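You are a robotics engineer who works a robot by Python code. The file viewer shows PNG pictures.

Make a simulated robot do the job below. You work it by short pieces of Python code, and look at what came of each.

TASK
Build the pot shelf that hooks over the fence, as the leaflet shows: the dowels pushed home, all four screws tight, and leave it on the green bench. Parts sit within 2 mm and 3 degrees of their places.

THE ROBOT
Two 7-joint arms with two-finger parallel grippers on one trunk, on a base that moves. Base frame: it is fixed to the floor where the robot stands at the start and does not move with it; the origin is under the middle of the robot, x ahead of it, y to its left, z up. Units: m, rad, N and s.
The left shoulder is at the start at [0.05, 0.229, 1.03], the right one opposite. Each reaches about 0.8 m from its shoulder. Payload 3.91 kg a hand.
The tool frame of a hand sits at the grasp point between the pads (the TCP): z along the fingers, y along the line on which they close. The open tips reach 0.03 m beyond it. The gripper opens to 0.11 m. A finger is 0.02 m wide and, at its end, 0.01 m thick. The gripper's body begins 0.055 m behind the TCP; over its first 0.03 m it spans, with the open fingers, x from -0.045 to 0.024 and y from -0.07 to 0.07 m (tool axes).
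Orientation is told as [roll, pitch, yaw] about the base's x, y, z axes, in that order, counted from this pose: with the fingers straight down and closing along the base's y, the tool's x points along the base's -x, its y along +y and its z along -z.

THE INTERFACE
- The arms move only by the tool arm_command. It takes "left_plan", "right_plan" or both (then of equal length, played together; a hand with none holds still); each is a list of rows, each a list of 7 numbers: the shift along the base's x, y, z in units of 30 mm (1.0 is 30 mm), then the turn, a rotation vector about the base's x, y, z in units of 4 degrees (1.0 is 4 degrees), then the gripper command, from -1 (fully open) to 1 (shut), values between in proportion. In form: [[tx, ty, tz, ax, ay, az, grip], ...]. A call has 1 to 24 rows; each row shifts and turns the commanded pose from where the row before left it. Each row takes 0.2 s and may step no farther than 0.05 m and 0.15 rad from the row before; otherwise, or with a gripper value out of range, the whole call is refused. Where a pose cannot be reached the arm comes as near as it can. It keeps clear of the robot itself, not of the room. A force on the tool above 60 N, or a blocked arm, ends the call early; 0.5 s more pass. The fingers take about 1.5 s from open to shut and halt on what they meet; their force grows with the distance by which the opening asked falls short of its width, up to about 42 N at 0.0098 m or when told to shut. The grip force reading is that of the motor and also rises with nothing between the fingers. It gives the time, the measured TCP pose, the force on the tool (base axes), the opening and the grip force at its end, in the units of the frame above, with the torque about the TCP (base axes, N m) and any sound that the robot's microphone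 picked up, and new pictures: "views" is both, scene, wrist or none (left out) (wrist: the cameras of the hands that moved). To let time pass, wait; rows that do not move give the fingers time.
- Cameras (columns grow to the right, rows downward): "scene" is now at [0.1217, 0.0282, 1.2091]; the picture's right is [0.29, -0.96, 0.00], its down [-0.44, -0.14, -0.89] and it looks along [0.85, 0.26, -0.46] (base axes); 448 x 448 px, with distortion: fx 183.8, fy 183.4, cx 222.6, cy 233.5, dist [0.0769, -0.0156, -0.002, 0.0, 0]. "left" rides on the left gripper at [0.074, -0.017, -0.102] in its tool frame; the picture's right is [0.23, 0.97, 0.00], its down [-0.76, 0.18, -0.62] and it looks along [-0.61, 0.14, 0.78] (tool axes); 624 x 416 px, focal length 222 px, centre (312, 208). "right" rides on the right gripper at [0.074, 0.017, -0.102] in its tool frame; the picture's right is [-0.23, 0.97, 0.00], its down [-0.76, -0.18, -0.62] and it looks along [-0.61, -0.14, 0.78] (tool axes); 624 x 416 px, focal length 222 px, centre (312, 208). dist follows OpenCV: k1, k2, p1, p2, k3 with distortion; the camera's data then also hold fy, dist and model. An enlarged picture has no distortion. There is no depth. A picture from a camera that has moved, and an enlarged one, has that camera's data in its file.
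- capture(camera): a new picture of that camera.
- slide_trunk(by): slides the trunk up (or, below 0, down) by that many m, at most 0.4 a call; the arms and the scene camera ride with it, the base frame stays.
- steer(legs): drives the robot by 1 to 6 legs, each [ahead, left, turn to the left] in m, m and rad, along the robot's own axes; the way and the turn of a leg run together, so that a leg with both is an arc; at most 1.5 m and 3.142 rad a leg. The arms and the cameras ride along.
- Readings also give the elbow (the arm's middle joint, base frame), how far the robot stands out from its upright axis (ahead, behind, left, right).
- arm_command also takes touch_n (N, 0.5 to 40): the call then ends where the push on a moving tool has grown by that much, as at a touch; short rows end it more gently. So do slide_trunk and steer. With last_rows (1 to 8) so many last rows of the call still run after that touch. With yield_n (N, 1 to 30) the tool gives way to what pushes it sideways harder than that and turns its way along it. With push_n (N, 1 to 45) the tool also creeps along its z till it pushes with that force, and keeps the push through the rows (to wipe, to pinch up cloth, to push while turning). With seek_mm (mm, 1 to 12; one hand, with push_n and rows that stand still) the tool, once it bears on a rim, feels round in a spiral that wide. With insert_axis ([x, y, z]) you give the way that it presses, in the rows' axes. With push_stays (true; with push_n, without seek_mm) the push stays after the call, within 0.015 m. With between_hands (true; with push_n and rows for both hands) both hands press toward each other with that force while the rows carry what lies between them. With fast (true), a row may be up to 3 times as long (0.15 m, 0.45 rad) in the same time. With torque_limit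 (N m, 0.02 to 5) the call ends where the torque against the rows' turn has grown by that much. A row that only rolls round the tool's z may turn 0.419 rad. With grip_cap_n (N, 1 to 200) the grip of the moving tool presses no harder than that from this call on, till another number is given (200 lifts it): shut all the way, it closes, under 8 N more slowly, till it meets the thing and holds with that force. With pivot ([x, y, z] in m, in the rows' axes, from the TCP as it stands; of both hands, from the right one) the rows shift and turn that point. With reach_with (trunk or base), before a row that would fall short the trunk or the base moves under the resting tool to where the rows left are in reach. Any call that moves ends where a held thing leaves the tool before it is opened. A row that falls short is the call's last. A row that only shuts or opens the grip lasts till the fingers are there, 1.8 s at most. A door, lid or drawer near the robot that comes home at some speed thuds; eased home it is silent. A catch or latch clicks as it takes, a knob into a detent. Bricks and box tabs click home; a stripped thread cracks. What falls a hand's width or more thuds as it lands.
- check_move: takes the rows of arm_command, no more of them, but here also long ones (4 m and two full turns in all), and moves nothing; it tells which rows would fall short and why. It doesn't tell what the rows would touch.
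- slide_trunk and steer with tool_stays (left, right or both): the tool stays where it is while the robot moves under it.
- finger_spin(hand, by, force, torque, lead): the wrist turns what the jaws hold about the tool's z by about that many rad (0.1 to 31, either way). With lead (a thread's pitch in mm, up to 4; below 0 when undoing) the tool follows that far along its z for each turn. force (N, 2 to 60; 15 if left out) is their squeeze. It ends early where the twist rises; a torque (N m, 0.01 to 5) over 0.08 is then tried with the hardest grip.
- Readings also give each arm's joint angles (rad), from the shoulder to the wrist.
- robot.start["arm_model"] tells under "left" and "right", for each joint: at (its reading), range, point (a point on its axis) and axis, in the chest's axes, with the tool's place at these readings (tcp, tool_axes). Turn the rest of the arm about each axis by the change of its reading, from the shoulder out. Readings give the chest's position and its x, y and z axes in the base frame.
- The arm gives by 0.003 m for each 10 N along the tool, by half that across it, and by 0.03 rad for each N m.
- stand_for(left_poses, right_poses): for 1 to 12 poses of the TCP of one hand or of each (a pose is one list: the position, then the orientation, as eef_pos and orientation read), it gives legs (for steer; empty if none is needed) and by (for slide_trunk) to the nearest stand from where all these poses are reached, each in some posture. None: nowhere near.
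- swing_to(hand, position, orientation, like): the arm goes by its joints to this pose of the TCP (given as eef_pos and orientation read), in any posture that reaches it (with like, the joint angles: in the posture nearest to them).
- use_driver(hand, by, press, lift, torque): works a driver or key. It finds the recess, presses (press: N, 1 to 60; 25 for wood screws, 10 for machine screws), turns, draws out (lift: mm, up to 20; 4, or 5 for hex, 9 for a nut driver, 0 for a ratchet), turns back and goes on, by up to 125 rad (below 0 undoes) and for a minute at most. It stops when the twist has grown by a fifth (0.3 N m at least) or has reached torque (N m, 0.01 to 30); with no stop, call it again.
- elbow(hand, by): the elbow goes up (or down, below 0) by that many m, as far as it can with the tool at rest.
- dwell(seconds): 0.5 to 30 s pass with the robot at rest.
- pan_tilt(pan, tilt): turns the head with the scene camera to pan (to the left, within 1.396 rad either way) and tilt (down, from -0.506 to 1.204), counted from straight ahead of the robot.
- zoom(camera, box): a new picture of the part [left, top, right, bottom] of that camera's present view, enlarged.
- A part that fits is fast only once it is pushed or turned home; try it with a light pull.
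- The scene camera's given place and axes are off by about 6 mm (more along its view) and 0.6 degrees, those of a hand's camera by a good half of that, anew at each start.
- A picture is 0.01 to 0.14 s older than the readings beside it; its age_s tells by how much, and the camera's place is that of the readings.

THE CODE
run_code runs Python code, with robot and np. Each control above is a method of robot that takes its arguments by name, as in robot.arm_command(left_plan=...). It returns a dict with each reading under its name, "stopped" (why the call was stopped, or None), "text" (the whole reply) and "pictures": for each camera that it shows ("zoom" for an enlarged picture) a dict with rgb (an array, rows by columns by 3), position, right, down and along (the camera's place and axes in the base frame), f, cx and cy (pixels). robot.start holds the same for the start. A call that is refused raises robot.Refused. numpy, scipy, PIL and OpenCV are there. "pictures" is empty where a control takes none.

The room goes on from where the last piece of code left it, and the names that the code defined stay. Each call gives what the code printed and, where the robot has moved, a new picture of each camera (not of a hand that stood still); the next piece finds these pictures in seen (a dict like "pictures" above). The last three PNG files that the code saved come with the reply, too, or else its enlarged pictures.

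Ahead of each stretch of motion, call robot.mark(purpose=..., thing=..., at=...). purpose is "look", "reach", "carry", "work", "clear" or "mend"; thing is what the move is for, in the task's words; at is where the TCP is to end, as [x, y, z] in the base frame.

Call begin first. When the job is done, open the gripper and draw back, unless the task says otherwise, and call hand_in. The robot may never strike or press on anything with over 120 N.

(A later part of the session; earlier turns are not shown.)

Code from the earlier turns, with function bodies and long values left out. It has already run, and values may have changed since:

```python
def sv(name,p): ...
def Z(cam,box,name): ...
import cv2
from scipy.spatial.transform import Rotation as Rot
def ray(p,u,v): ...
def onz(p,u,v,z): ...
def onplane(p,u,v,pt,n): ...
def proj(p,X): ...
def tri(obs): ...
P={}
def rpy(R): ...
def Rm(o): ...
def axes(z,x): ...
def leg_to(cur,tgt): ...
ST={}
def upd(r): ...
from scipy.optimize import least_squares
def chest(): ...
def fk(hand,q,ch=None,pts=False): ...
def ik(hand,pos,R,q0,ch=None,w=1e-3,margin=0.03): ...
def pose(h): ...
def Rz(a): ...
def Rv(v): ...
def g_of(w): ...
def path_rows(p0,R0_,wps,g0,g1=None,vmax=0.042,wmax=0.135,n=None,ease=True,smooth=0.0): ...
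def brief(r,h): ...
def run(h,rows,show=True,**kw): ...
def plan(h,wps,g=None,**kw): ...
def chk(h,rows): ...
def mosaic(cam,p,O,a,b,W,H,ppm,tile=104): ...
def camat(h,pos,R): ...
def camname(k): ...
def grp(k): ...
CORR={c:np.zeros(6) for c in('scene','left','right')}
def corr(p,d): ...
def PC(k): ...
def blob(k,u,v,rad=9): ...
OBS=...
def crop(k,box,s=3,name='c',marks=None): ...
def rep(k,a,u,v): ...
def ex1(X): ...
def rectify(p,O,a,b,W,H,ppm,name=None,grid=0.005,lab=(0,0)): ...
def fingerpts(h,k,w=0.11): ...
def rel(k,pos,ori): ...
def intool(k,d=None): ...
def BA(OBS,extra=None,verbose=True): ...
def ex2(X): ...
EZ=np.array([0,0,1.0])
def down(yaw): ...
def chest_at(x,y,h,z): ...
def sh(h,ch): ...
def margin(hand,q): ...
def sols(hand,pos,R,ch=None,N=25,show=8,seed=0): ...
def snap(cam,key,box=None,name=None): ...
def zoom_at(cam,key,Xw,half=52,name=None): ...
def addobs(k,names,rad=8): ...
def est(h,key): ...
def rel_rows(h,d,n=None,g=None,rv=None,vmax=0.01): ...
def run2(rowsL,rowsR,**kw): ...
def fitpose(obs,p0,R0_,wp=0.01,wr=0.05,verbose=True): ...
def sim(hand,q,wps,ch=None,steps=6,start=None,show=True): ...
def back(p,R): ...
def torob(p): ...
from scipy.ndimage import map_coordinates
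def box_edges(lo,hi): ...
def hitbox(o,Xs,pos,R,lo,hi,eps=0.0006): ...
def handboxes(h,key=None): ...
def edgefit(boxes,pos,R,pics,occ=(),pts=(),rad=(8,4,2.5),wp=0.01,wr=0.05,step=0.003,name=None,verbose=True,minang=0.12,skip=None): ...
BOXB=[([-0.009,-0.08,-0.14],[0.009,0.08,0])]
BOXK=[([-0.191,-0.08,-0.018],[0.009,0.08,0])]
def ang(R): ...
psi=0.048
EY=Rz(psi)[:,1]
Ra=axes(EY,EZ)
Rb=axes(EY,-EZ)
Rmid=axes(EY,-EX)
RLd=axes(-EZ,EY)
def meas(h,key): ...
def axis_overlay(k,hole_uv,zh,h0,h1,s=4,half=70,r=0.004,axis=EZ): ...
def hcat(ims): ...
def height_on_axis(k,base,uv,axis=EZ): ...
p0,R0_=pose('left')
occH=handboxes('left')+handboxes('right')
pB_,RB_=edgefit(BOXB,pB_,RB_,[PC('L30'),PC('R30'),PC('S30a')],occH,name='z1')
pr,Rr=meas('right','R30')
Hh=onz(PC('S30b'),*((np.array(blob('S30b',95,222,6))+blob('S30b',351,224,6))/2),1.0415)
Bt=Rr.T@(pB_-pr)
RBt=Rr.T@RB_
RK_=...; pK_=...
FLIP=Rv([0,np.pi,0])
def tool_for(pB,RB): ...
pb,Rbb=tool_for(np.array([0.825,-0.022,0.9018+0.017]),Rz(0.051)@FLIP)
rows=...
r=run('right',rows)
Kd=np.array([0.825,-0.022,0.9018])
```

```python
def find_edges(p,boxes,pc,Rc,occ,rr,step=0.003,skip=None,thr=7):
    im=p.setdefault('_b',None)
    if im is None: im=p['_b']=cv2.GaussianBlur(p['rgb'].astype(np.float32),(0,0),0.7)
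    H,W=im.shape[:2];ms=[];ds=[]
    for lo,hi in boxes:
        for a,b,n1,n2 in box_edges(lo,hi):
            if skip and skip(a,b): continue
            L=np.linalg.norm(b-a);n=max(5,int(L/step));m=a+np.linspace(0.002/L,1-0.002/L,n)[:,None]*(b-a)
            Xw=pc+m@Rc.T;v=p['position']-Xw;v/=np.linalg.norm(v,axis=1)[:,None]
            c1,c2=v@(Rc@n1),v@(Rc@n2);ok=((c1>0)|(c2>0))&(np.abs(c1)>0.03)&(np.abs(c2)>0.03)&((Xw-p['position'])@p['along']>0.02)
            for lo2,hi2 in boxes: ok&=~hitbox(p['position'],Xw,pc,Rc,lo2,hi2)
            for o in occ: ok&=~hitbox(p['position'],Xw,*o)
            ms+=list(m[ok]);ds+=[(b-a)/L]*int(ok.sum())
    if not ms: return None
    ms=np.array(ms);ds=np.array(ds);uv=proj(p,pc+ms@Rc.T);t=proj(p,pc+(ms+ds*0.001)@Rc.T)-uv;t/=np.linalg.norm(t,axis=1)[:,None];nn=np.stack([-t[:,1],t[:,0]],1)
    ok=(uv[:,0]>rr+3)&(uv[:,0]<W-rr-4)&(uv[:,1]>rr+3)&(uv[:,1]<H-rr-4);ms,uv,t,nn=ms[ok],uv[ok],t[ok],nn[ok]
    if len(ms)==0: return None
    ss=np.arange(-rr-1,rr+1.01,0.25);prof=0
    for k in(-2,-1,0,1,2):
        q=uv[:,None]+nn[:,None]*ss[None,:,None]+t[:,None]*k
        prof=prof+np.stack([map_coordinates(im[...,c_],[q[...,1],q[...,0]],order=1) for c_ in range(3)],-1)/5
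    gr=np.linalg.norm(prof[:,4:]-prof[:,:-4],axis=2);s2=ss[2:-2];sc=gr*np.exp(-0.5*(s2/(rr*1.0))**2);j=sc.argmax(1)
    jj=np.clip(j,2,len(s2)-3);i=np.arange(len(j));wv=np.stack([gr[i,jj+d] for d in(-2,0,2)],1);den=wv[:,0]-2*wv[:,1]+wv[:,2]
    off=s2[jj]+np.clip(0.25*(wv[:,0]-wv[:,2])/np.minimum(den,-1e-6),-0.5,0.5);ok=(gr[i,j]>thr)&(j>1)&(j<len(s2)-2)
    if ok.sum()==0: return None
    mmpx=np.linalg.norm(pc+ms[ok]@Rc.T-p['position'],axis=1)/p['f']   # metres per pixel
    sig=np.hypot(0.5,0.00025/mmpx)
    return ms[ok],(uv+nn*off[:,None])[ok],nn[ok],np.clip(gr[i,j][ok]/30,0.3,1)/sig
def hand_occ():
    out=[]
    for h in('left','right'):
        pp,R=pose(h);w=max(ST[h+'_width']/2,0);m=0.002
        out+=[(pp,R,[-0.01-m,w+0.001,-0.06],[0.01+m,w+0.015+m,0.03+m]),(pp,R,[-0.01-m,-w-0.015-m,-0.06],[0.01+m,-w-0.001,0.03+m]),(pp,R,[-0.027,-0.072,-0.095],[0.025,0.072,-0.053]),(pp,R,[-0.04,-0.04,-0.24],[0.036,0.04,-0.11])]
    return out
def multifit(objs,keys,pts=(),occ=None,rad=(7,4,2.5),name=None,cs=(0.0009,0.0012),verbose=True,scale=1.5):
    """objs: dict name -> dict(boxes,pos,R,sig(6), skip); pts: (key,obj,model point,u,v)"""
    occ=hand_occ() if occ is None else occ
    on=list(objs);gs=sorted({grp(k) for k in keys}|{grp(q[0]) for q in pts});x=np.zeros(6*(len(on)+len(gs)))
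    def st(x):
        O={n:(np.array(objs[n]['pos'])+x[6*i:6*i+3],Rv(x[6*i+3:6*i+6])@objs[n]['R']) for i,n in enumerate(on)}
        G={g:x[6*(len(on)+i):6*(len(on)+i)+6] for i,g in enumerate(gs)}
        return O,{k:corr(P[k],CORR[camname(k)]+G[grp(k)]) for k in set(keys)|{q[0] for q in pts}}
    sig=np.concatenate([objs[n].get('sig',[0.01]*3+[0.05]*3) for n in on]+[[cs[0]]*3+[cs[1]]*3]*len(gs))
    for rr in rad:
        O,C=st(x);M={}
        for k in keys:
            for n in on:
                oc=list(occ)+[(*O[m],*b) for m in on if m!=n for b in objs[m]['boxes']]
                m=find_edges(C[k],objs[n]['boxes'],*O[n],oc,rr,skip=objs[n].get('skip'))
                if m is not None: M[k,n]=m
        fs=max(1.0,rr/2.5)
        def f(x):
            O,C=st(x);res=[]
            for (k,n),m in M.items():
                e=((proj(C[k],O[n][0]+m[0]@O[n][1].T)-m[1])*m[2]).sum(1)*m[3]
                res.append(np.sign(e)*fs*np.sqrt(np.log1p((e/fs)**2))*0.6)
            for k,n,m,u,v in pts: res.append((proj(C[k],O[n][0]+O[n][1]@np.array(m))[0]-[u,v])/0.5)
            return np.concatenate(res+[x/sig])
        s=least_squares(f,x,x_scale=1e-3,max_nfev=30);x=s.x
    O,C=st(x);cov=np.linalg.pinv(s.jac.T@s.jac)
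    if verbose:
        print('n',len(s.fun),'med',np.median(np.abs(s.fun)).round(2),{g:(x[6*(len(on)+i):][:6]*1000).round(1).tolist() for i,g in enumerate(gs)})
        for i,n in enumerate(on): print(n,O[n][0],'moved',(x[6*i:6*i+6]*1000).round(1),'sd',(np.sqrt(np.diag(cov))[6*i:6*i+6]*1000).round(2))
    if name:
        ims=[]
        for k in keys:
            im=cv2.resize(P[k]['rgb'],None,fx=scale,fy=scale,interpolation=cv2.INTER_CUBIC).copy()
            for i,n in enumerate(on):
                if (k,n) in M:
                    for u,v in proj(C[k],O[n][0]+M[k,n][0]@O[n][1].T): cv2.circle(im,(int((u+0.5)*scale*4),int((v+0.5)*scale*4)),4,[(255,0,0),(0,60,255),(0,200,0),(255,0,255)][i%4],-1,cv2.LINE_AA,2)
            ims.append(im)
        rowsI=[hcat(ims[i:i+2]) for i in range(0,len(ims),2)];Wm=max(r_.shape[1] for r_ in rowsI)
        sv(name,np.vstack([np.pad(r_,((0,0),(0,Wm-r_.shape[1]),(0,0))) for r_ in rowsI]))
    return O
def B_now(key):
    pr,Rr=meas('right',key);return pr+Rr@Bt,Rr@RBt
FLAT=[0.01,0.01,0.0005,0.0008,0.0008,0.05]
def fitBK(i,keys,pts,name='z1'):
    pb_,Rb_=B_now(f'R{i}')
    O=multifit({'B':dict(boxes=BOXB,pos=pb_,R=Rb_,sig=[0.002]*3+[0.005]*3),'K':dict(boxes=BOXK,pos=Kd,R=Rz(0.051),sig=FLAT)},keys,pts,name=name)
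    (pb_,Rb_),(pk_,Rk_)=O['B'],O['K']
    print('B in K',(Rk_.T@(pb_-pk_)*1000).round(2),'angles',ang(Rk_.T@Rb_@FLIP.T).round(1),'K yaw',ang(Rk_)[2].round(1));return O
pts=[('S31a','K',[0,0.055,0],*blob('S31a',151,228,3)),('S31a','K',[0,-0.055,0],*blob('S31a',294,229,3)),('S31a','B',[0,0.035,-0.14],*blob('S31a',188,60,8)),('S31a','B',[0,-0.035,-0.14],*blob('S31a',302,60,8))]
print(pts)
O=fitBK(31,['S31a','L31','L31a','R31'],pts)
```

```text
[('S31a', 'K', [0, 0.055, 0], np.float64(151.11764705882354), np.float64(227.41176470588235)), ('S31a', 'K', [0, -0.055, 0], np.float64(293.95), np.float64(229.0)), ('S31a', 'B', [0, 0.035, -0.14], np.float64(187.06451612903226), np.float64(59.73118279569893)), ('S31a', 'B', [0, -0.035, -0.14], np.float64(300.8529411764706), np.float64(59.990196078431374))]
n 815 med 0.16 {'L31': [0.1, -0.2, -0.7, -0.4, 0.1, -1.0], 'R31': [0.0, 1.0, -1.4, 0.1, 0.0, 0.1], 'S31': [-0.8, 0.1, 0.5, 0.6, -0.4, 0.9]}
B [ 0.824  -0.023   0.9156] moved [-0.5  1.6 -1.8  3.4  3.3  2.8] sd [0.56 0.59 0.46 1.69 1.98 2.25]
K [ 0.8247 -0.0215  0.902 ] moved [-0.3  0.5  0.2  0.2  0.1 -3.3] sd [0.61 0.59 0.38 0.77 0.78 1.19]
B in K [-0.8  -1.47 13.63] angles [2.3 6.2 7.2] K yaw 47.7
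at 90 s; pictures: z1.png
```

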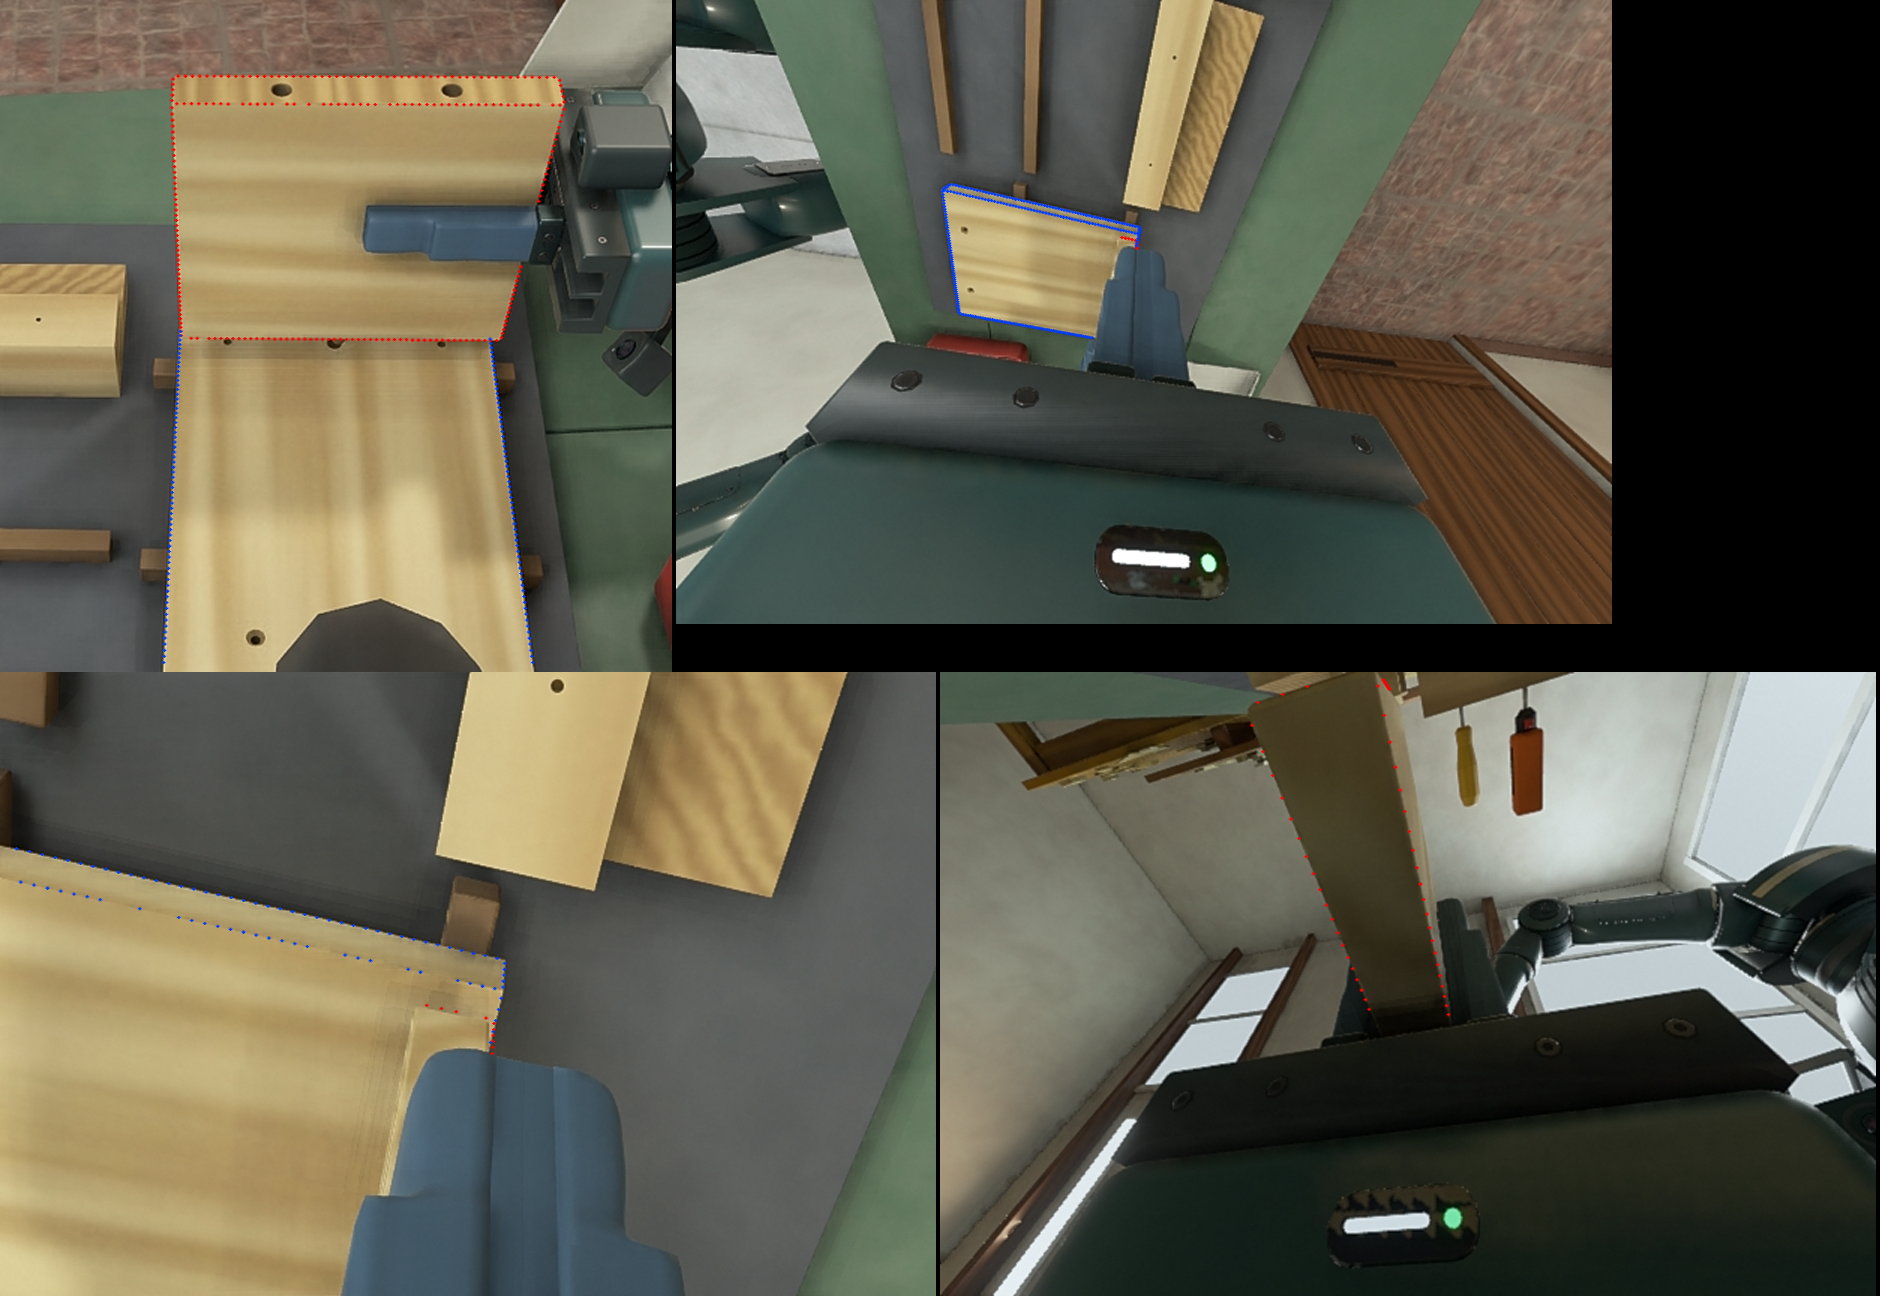

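```python
sv('z1',hcat([crop('S31b',(150,190,300,260),6,None),crop('L31a',(250,170,370,270),6,None)]))
snap('right','R31b',[190,0,330,93],'z2')
```

```text
at 90 s; pictures: z1.png, z2.png
```

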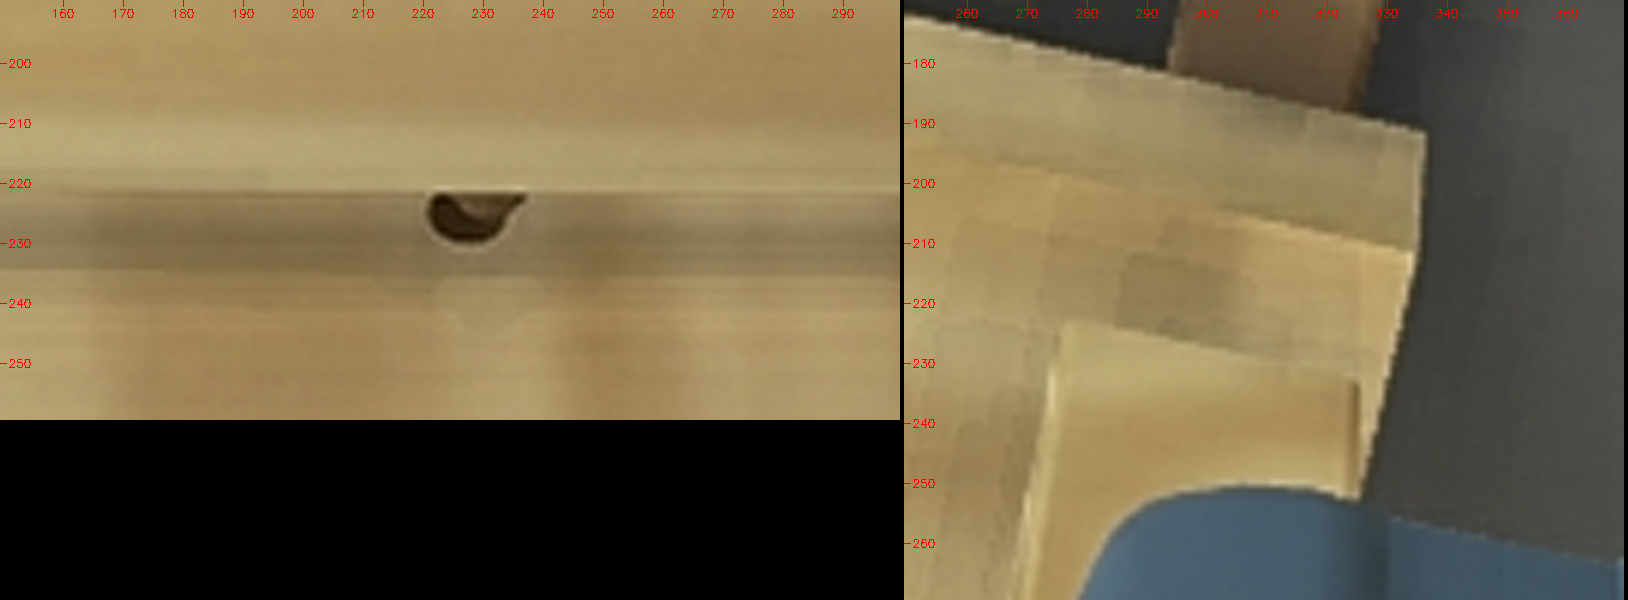

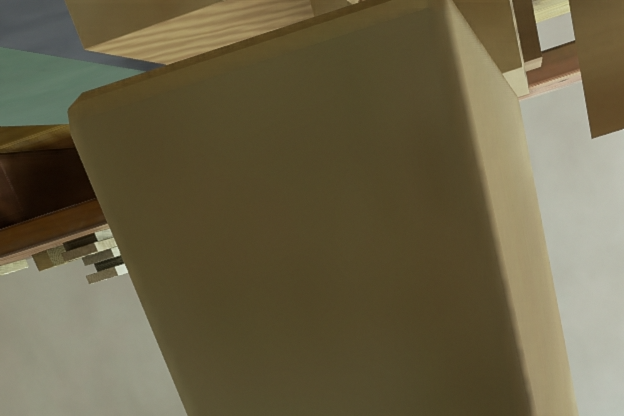

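```python
p=PC('L31a');kc=onz(p,334.5,212,0.902)
for uv in[(326,233),(275.5,222.5)]:
    bc=onplane(p,*uv,kc-EY*0.0015,EY);print(Rz(psi).T@(bc-kc)*1000)
(pb_,Rb_),(pk_,Rk_)=O['B'],O['K']
def corr_move(pb_,Rb_,pt,Rt,tcp):
    dR=Rt@Rb_.T;return pt+dR@(tcp-pb_)-tcp,Rot.from_matrix(dR).as_rotvec()
tcp=pose('right')[0]
d,rv=corr_move(pb_,Rb_,pk_+[0,0,0.0115],Rk_@FLIP,tcp);print(d,rv)
robot.mark(purpose='work',thing='back board on the dowel',at=list(tcp+d-[0,0,0.011]))
r=run('right',rel_rows('right',d,n=2,rv=rv)+rel_rows('right',[0,0,-0.014],n=7),touch_n=8)
snap('left','L32');snap('right','R32');snap('scene','S32')
zoom_at('scene','S32a',[Kd+[-0.02,0,0.03]],50);zoom_at('left','L32a',[Kd+EY*0.08],70)
pts=[('S32a','B',[0,0.035,-0.14],*blob('S32a',*proj(PC('S32a'),B_now('R32')[0]+B_now('R32')[1]@[0,0.035,-0.14])[0],9)),('S32a','B',[0,-0.035,-0.14],*blob('S32a',*proj(PC('S32a'),B_now('R32')[0]+B_now('R32')[1]@[0,-0.035,-0.14])[0],9))]
O=fitBK(32,['S32a','L32','L32a','R32'],pts)
```

```text
[-2.2701 -1.5    15.2285]
[-20.0709  -1.5     15.7367]
[-0.      0.0016 -0.002 ] [-0.002  -0.0063 -0.0072]
t=92.6 stop=stopped in row 9 (right hand): the force on the tool changed by as much as was asked; the commanded pose now lies on the row's line, as far along as the tool got 
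 right pos=[0.8257, -0.0571, 0.985] ori=[-2.61, -1.566, -2.057] F=[1.3, 0.4, -0.1] M=[-0.05, 0.01, 0.02] w=0.0176 gf=42.0 q=[0.698, 0.178, -0.379, 0.853, 1.957, -1.478, -1.658] el=[0.5399, -0.2825, 1.0254]
 extra {"right joints allow a turn about the tool's z of": [4.887, -1.396], 'stopped in row 9 (right hand)': "the force on the tool changed by as much as was asked; the commanded pose now lies on the row's line, as far along as the tool got"}
n 814 med 0.17 {'L32': [0.4, -0.0, -0.5, -0.5, 0.4, -0.9], 'R32': [0.3, 0.7, -1.1, -0.2, 0.2, -0.1], 'S32': [-0.5, 0.1, 0.1, 0.2, -0.1, 0.8]}
B [ 0.8252 -0.0216  0.9059] moved [-0.   1.4 -2.1  2.8 -3.6  4.3] sd [0.55 0.6  0.44 1.7  1.74 2.18]
K [ 0.8251 -0.0218  0.9019] moved [ 0.1  0.2  0.1  0.1  0.2 -2.7] sd [0.63 0.6  0.38 0.76 0.78 1.28]
B in K [0.11 0.17 4.  ] angles [ 3.8 -7.  -0.9] K yaw 48.3
at 93 s; pictures: scene, right, z1.png
```

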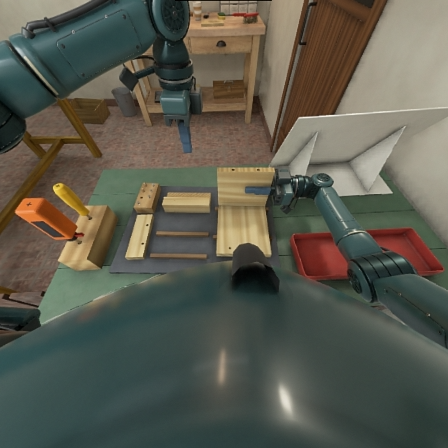

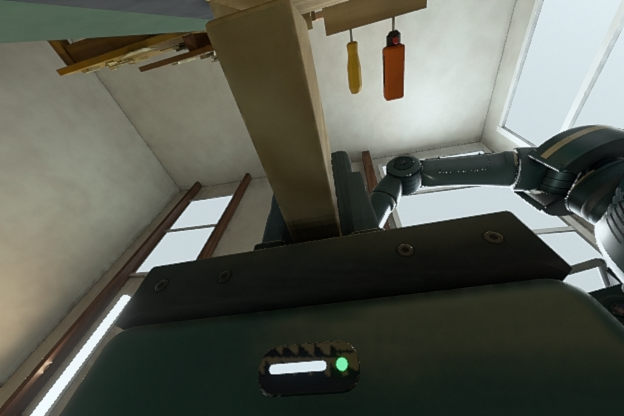

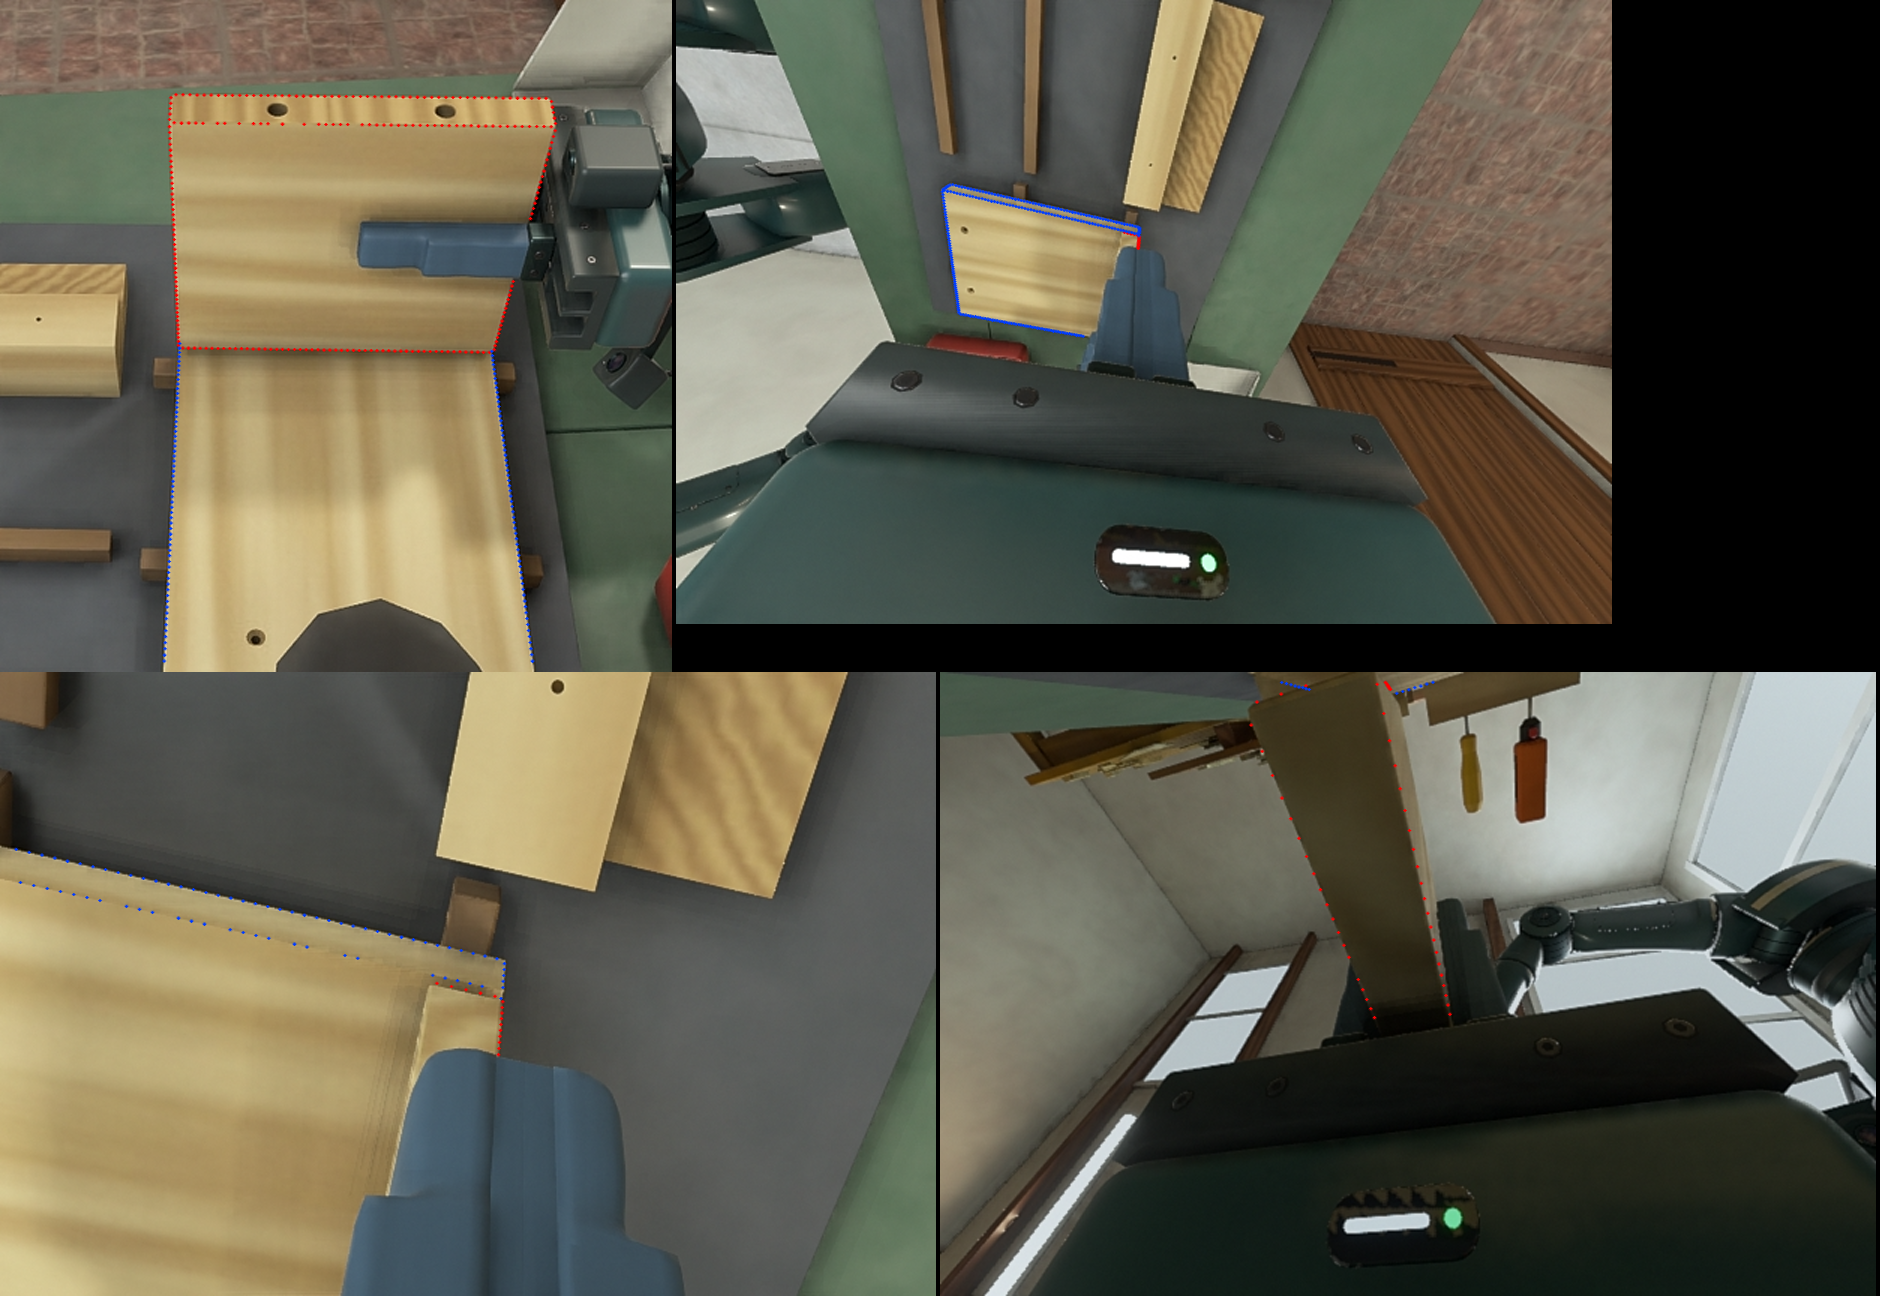

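```python
(pb_,Rb_),(pk_,Rk_)=O['B'],O['K']
topB=pb_+Rb_@[0,0,-0.14];print(topB)
robot.mark(purpose='work',thing='back board on the dowel',at=list(topB+[0,0,0.026]))
rows=plan('left',[(topB+[0,0.03,0.06],RLd),(topB+[0,0,0.036],RLd)],vmax=0.035)
r=run('left',rows)
r=run('left',rel_rows('left',[0,0,-0.012],n=4),touch_n=4)
rowsL=rel_rows('left',[0,0,-0.016],n=6);rowsR=rel_rows('right',[0,0,0],n=2)+rel_rows('right',[0,0,-0.004],n=4)
r=run2(rowsL,rowsR)
r=run('left',[[0,0,0,0,0,0,1.0]]*5,push_n=44);brief(r,'right')
snap('left','L33');snap('right','R33');snap('scene','S33')
zoom_at('scene','S33a',[Kd+[-0.02,0,0.03]],50,'z1');snap('right','R33b',[190,0,330,93],'z2');
```

```text
[ 0.8242 -0.0222  1.0459]
t=94.3 stop=None 
 left pos=[0.8197, -0.0195, 1.0834] ori=[-0.003, 0.0, -1.524] F=[-0.8, 0.8, -0.2] M=[0.04, -0.01, -0.03] w=0.0 gf=30.4 q=[1.536, 0.073, -1.435, 1.086, 1.48, -1.674, -0.501] el=[0.6467, 0.2253, 1.2435]
 extra {"left joints allow a turn about the tool's z of": [2.443, -3.491]}
t=95.7 stop=stopped in row 4 (left hand): the force on the tool changed by as much as was asked; the commanded pose now lies on the row's line, as far along as the tool got 
 left pos=[0.8225, -0.0192, 1.0761] ori=[-0.001, -0.001, -1.524] F=[0.2, -0.8, 0.6] M=[-0.02, 0.01, 0.0] w=0.0 gf=30.3 q=[1.525, 0.07, -1.436, 1.073, 1.47, -1.665, -0.508] el=[0.6456, 0.2218, 1.241]
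 extra {"left joints allow a turn about the tool's z of": [2.443, -3.491], 'stopped in row 4 (left hand)': "the force on the tool changed by as much as was asked; the commanded pose now lies on the row's line, as far along as the tool got"}
t=97.1 stop=None 
 left pos=[0.8223, -0.0202, 1.0725] ori=[0.002, -0.002, -1.525] F=[-3.5, 2.7, 22.4] M=[0.21, 0.18, -0.03] w=0.0 gf=29.8 q=[1.515, 0.065, -1.436, 1.066, 1.459, -1.656, -0.515] el=[0.6482, 0.223, 1.2367]
 right pos=[0.8261, -0.0576, 0.9806] ori=[-2.66, -1.568, -2.012] F=[6.1, -0.6, -3.5] M=[0.15, 0.08, -0.08] w=0.0176 gf=42.1 q=[0.7, 0.173, -0.379, 0.826, 1.953, -1.478, -1.679] el=[0.5398, -0.2787, 1.0285]
 extra {"left joints allow a turn about the tool's z of": [2.443, -3.491], "right joints allow a turn about the tool's z of": [4.887, -1.222]}
t=98.3 stop=None 
 left pos=[0.8223, -0.0202, 1.0724] ori=[0.008, -0.004, -1.525] F=[-2.3, 5.0, 44.9] M=[0.28, 0.18, -0.05] w=0.0 gf=29.4 q=[1.511, 0.065, -1.435, 1.066, 1.45, -1.653, -0.515] el=[0.6466, 0.2226, 1.2336]
 extra {'left_mean force': [-2.75, 4.08, 38.55], 'right_mean force': [8.08, 0.34, -5.15], "left joints allow a turn about the tool's z of": [2.443, -3.491]}
t=98.3 stop=None 
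 right pos=[0.826, -0.0577, 0.9806] ori=[-2.319, -1.568, -2.351] F=[8.2, 1.2, -5.4] M=[0.03, 0.07, -0.19] w=0.0176 gf=41.6 q=[0.703, 0.171, -0.379, 0.815, 1.955, -1.48, -1.682] el=[0.5402, -0.2802, 1.0323]
 extra {'left_mean force': [-2.75, 4.08, 38.55], 'right_mean force': [8.08, 0.34, -5.15], "left joints allow a turn about the tool's z of": [2.443, -3.491]}
at 98 s; pictures: scene, right, left, z1.png, z2.png
```

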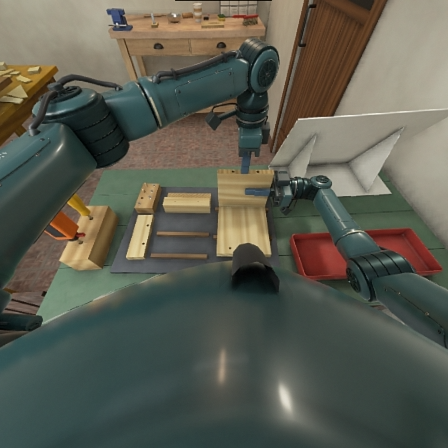

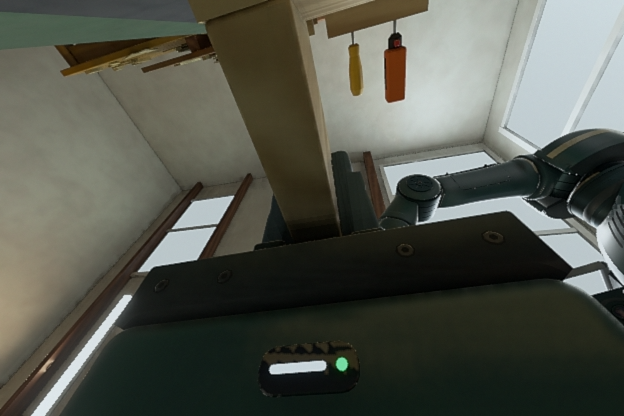

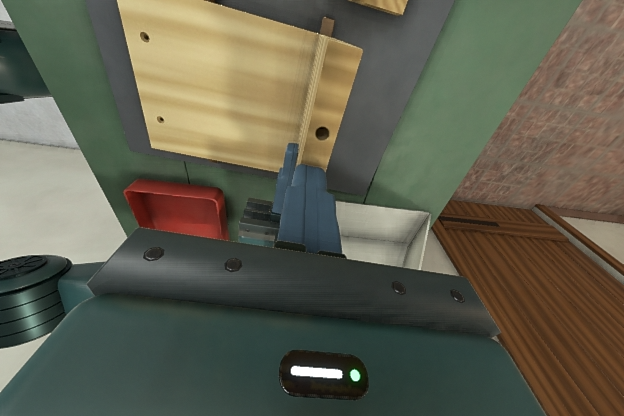

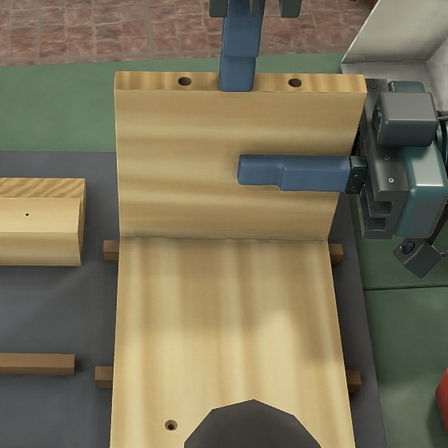

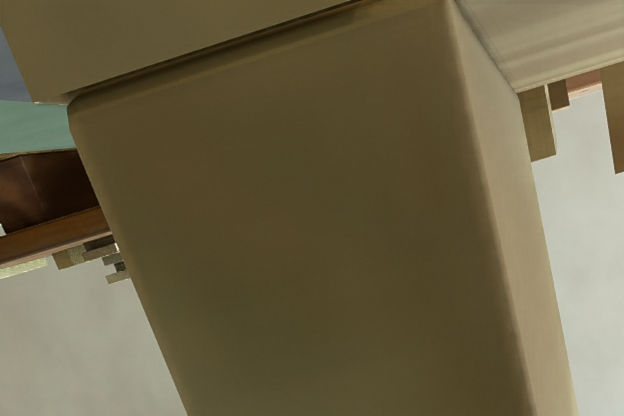

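```python
zoom_at('left','L33a',[Kd+[-0.05,0.04,0.05]],150)
def holesB(k,key):
    pb_,Rb_=B_now(key);return [(k,'B',[0,s*0.035,-0.14],*blob(k,*proj(PC(k),pb_+Rb_@[0,s*0.035,-0.14])[0],10)) for s in(1,-1)]
O=fitBK(33,['S33a','L33','L33a','R33b'],holesB('S33a','R33'))
```

```text
n 618 med 0.11 {'L33': [0.2, 0.4, -0.4, 0.2, 0.3, -0.3], 'R33': [-0.1, -0.1, -0.1, 0.0, -0.0, -0.0], 'S33': [0.0, 0.5, 0.3, -0.3, 0.4, 0.4]}
B [ 0.825  -0.0226  0.9005] moved [-0.   0.6 -3.3  1.9  0.6  2. ] sd [0.78 0.74 0.57 1.73 3.94 2.2 ]
K [ 0.8249 -0.0227  0.902 ] moved [-0.1 -0.7  0.2 -0.1  0.  -2.1] sd [0.89 0.76 0.39 0.78 0.78 1.29]
B in K [ 0.07  0.07 -1.52] angles [ 1.  -3.2 -7.4] K yaw 48.9
at 98 s; pictures: z1.png
```

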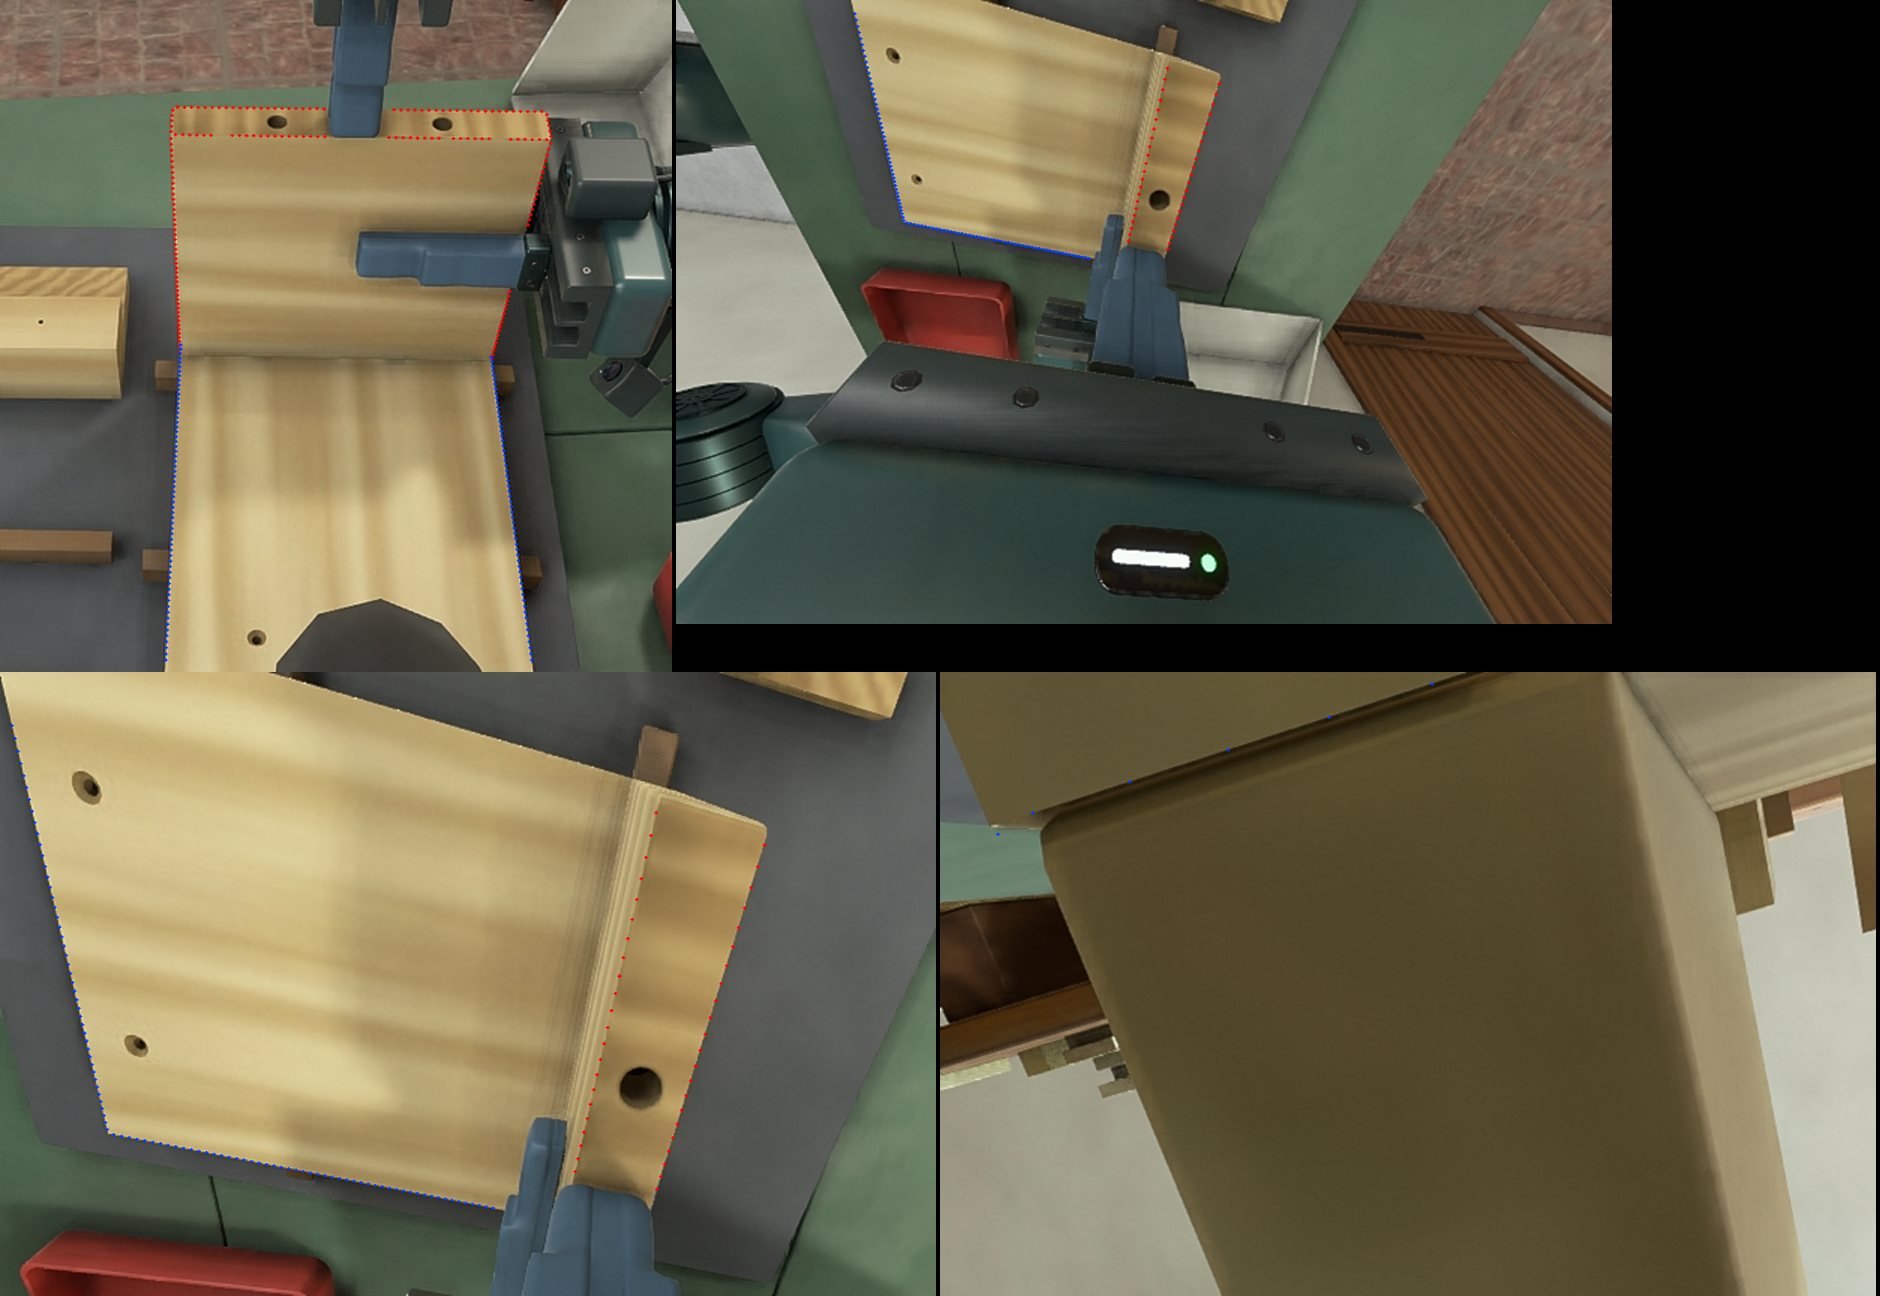

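```python
c,g,X=BA(OBS,ex2,verbose=False);CORR.update(c);print({k:(v*1000).round(1) for k,v in c.items()},X['D_top'],X['D_hole'])
snap('scene','S33d',[10,170,110,270],'z2')
best=None
for yaw in(0.15,):
  for a,b,L in[(0.018,0.018,0.125)]:
    O=multifit({'D':dict(boxes=[([-a,-b,-L],[a,b,0])],pos=X['D_top'],R=Rz(yaw),sig=[0.002]*3+[0.03,0.03,0.2])},['S8b','L8b','R16a','S33d'],pts=[(k,'D',[0,0,0],u,v) for k,u,v in OBS['D_top'] if k!='S6d'],occ=[],name='z1',rad=(10,6,4))
print(ang(O['D'][1]))
```

```text
{'scene': array([ 0.1, -2. , -1. ,  7.8, -4.6, 13. ]), 'left': array([ 2.6, -2.5, -3.7, -1.4, -0.1,  0.6]), 'right': array([-4.6,  2.7,  1.7, -2.3,  0.9, -0.9])} [0.6257 0.4263 1.0861] [0.625  0.4282 0.9295]
n 583 med 0.62 {'L8': [0.3, -0.1, 0.4, 0.3, 0.7, -0.1], 'R16': [-0.0, 0.1, -0.7, 0.2, 1.1, -0.0], 'S33': [-0.4, 1.2, -0.1, -1.1, -0.5, -0.9], 'S8': [0.4, -0.7, -0.1, 0.5, 0.3, 0.2]}
D [0.6262 0.426  1.0864] moved [   0.5   -0.3    0.3   24.9    0.5 -215.7] sd [0.63 0.68 0.66 2.27 1.79 4.03]
[ 24.858   -0.5517 -65.6939]
at 98 s; pictures: z2.png, z1.png
```

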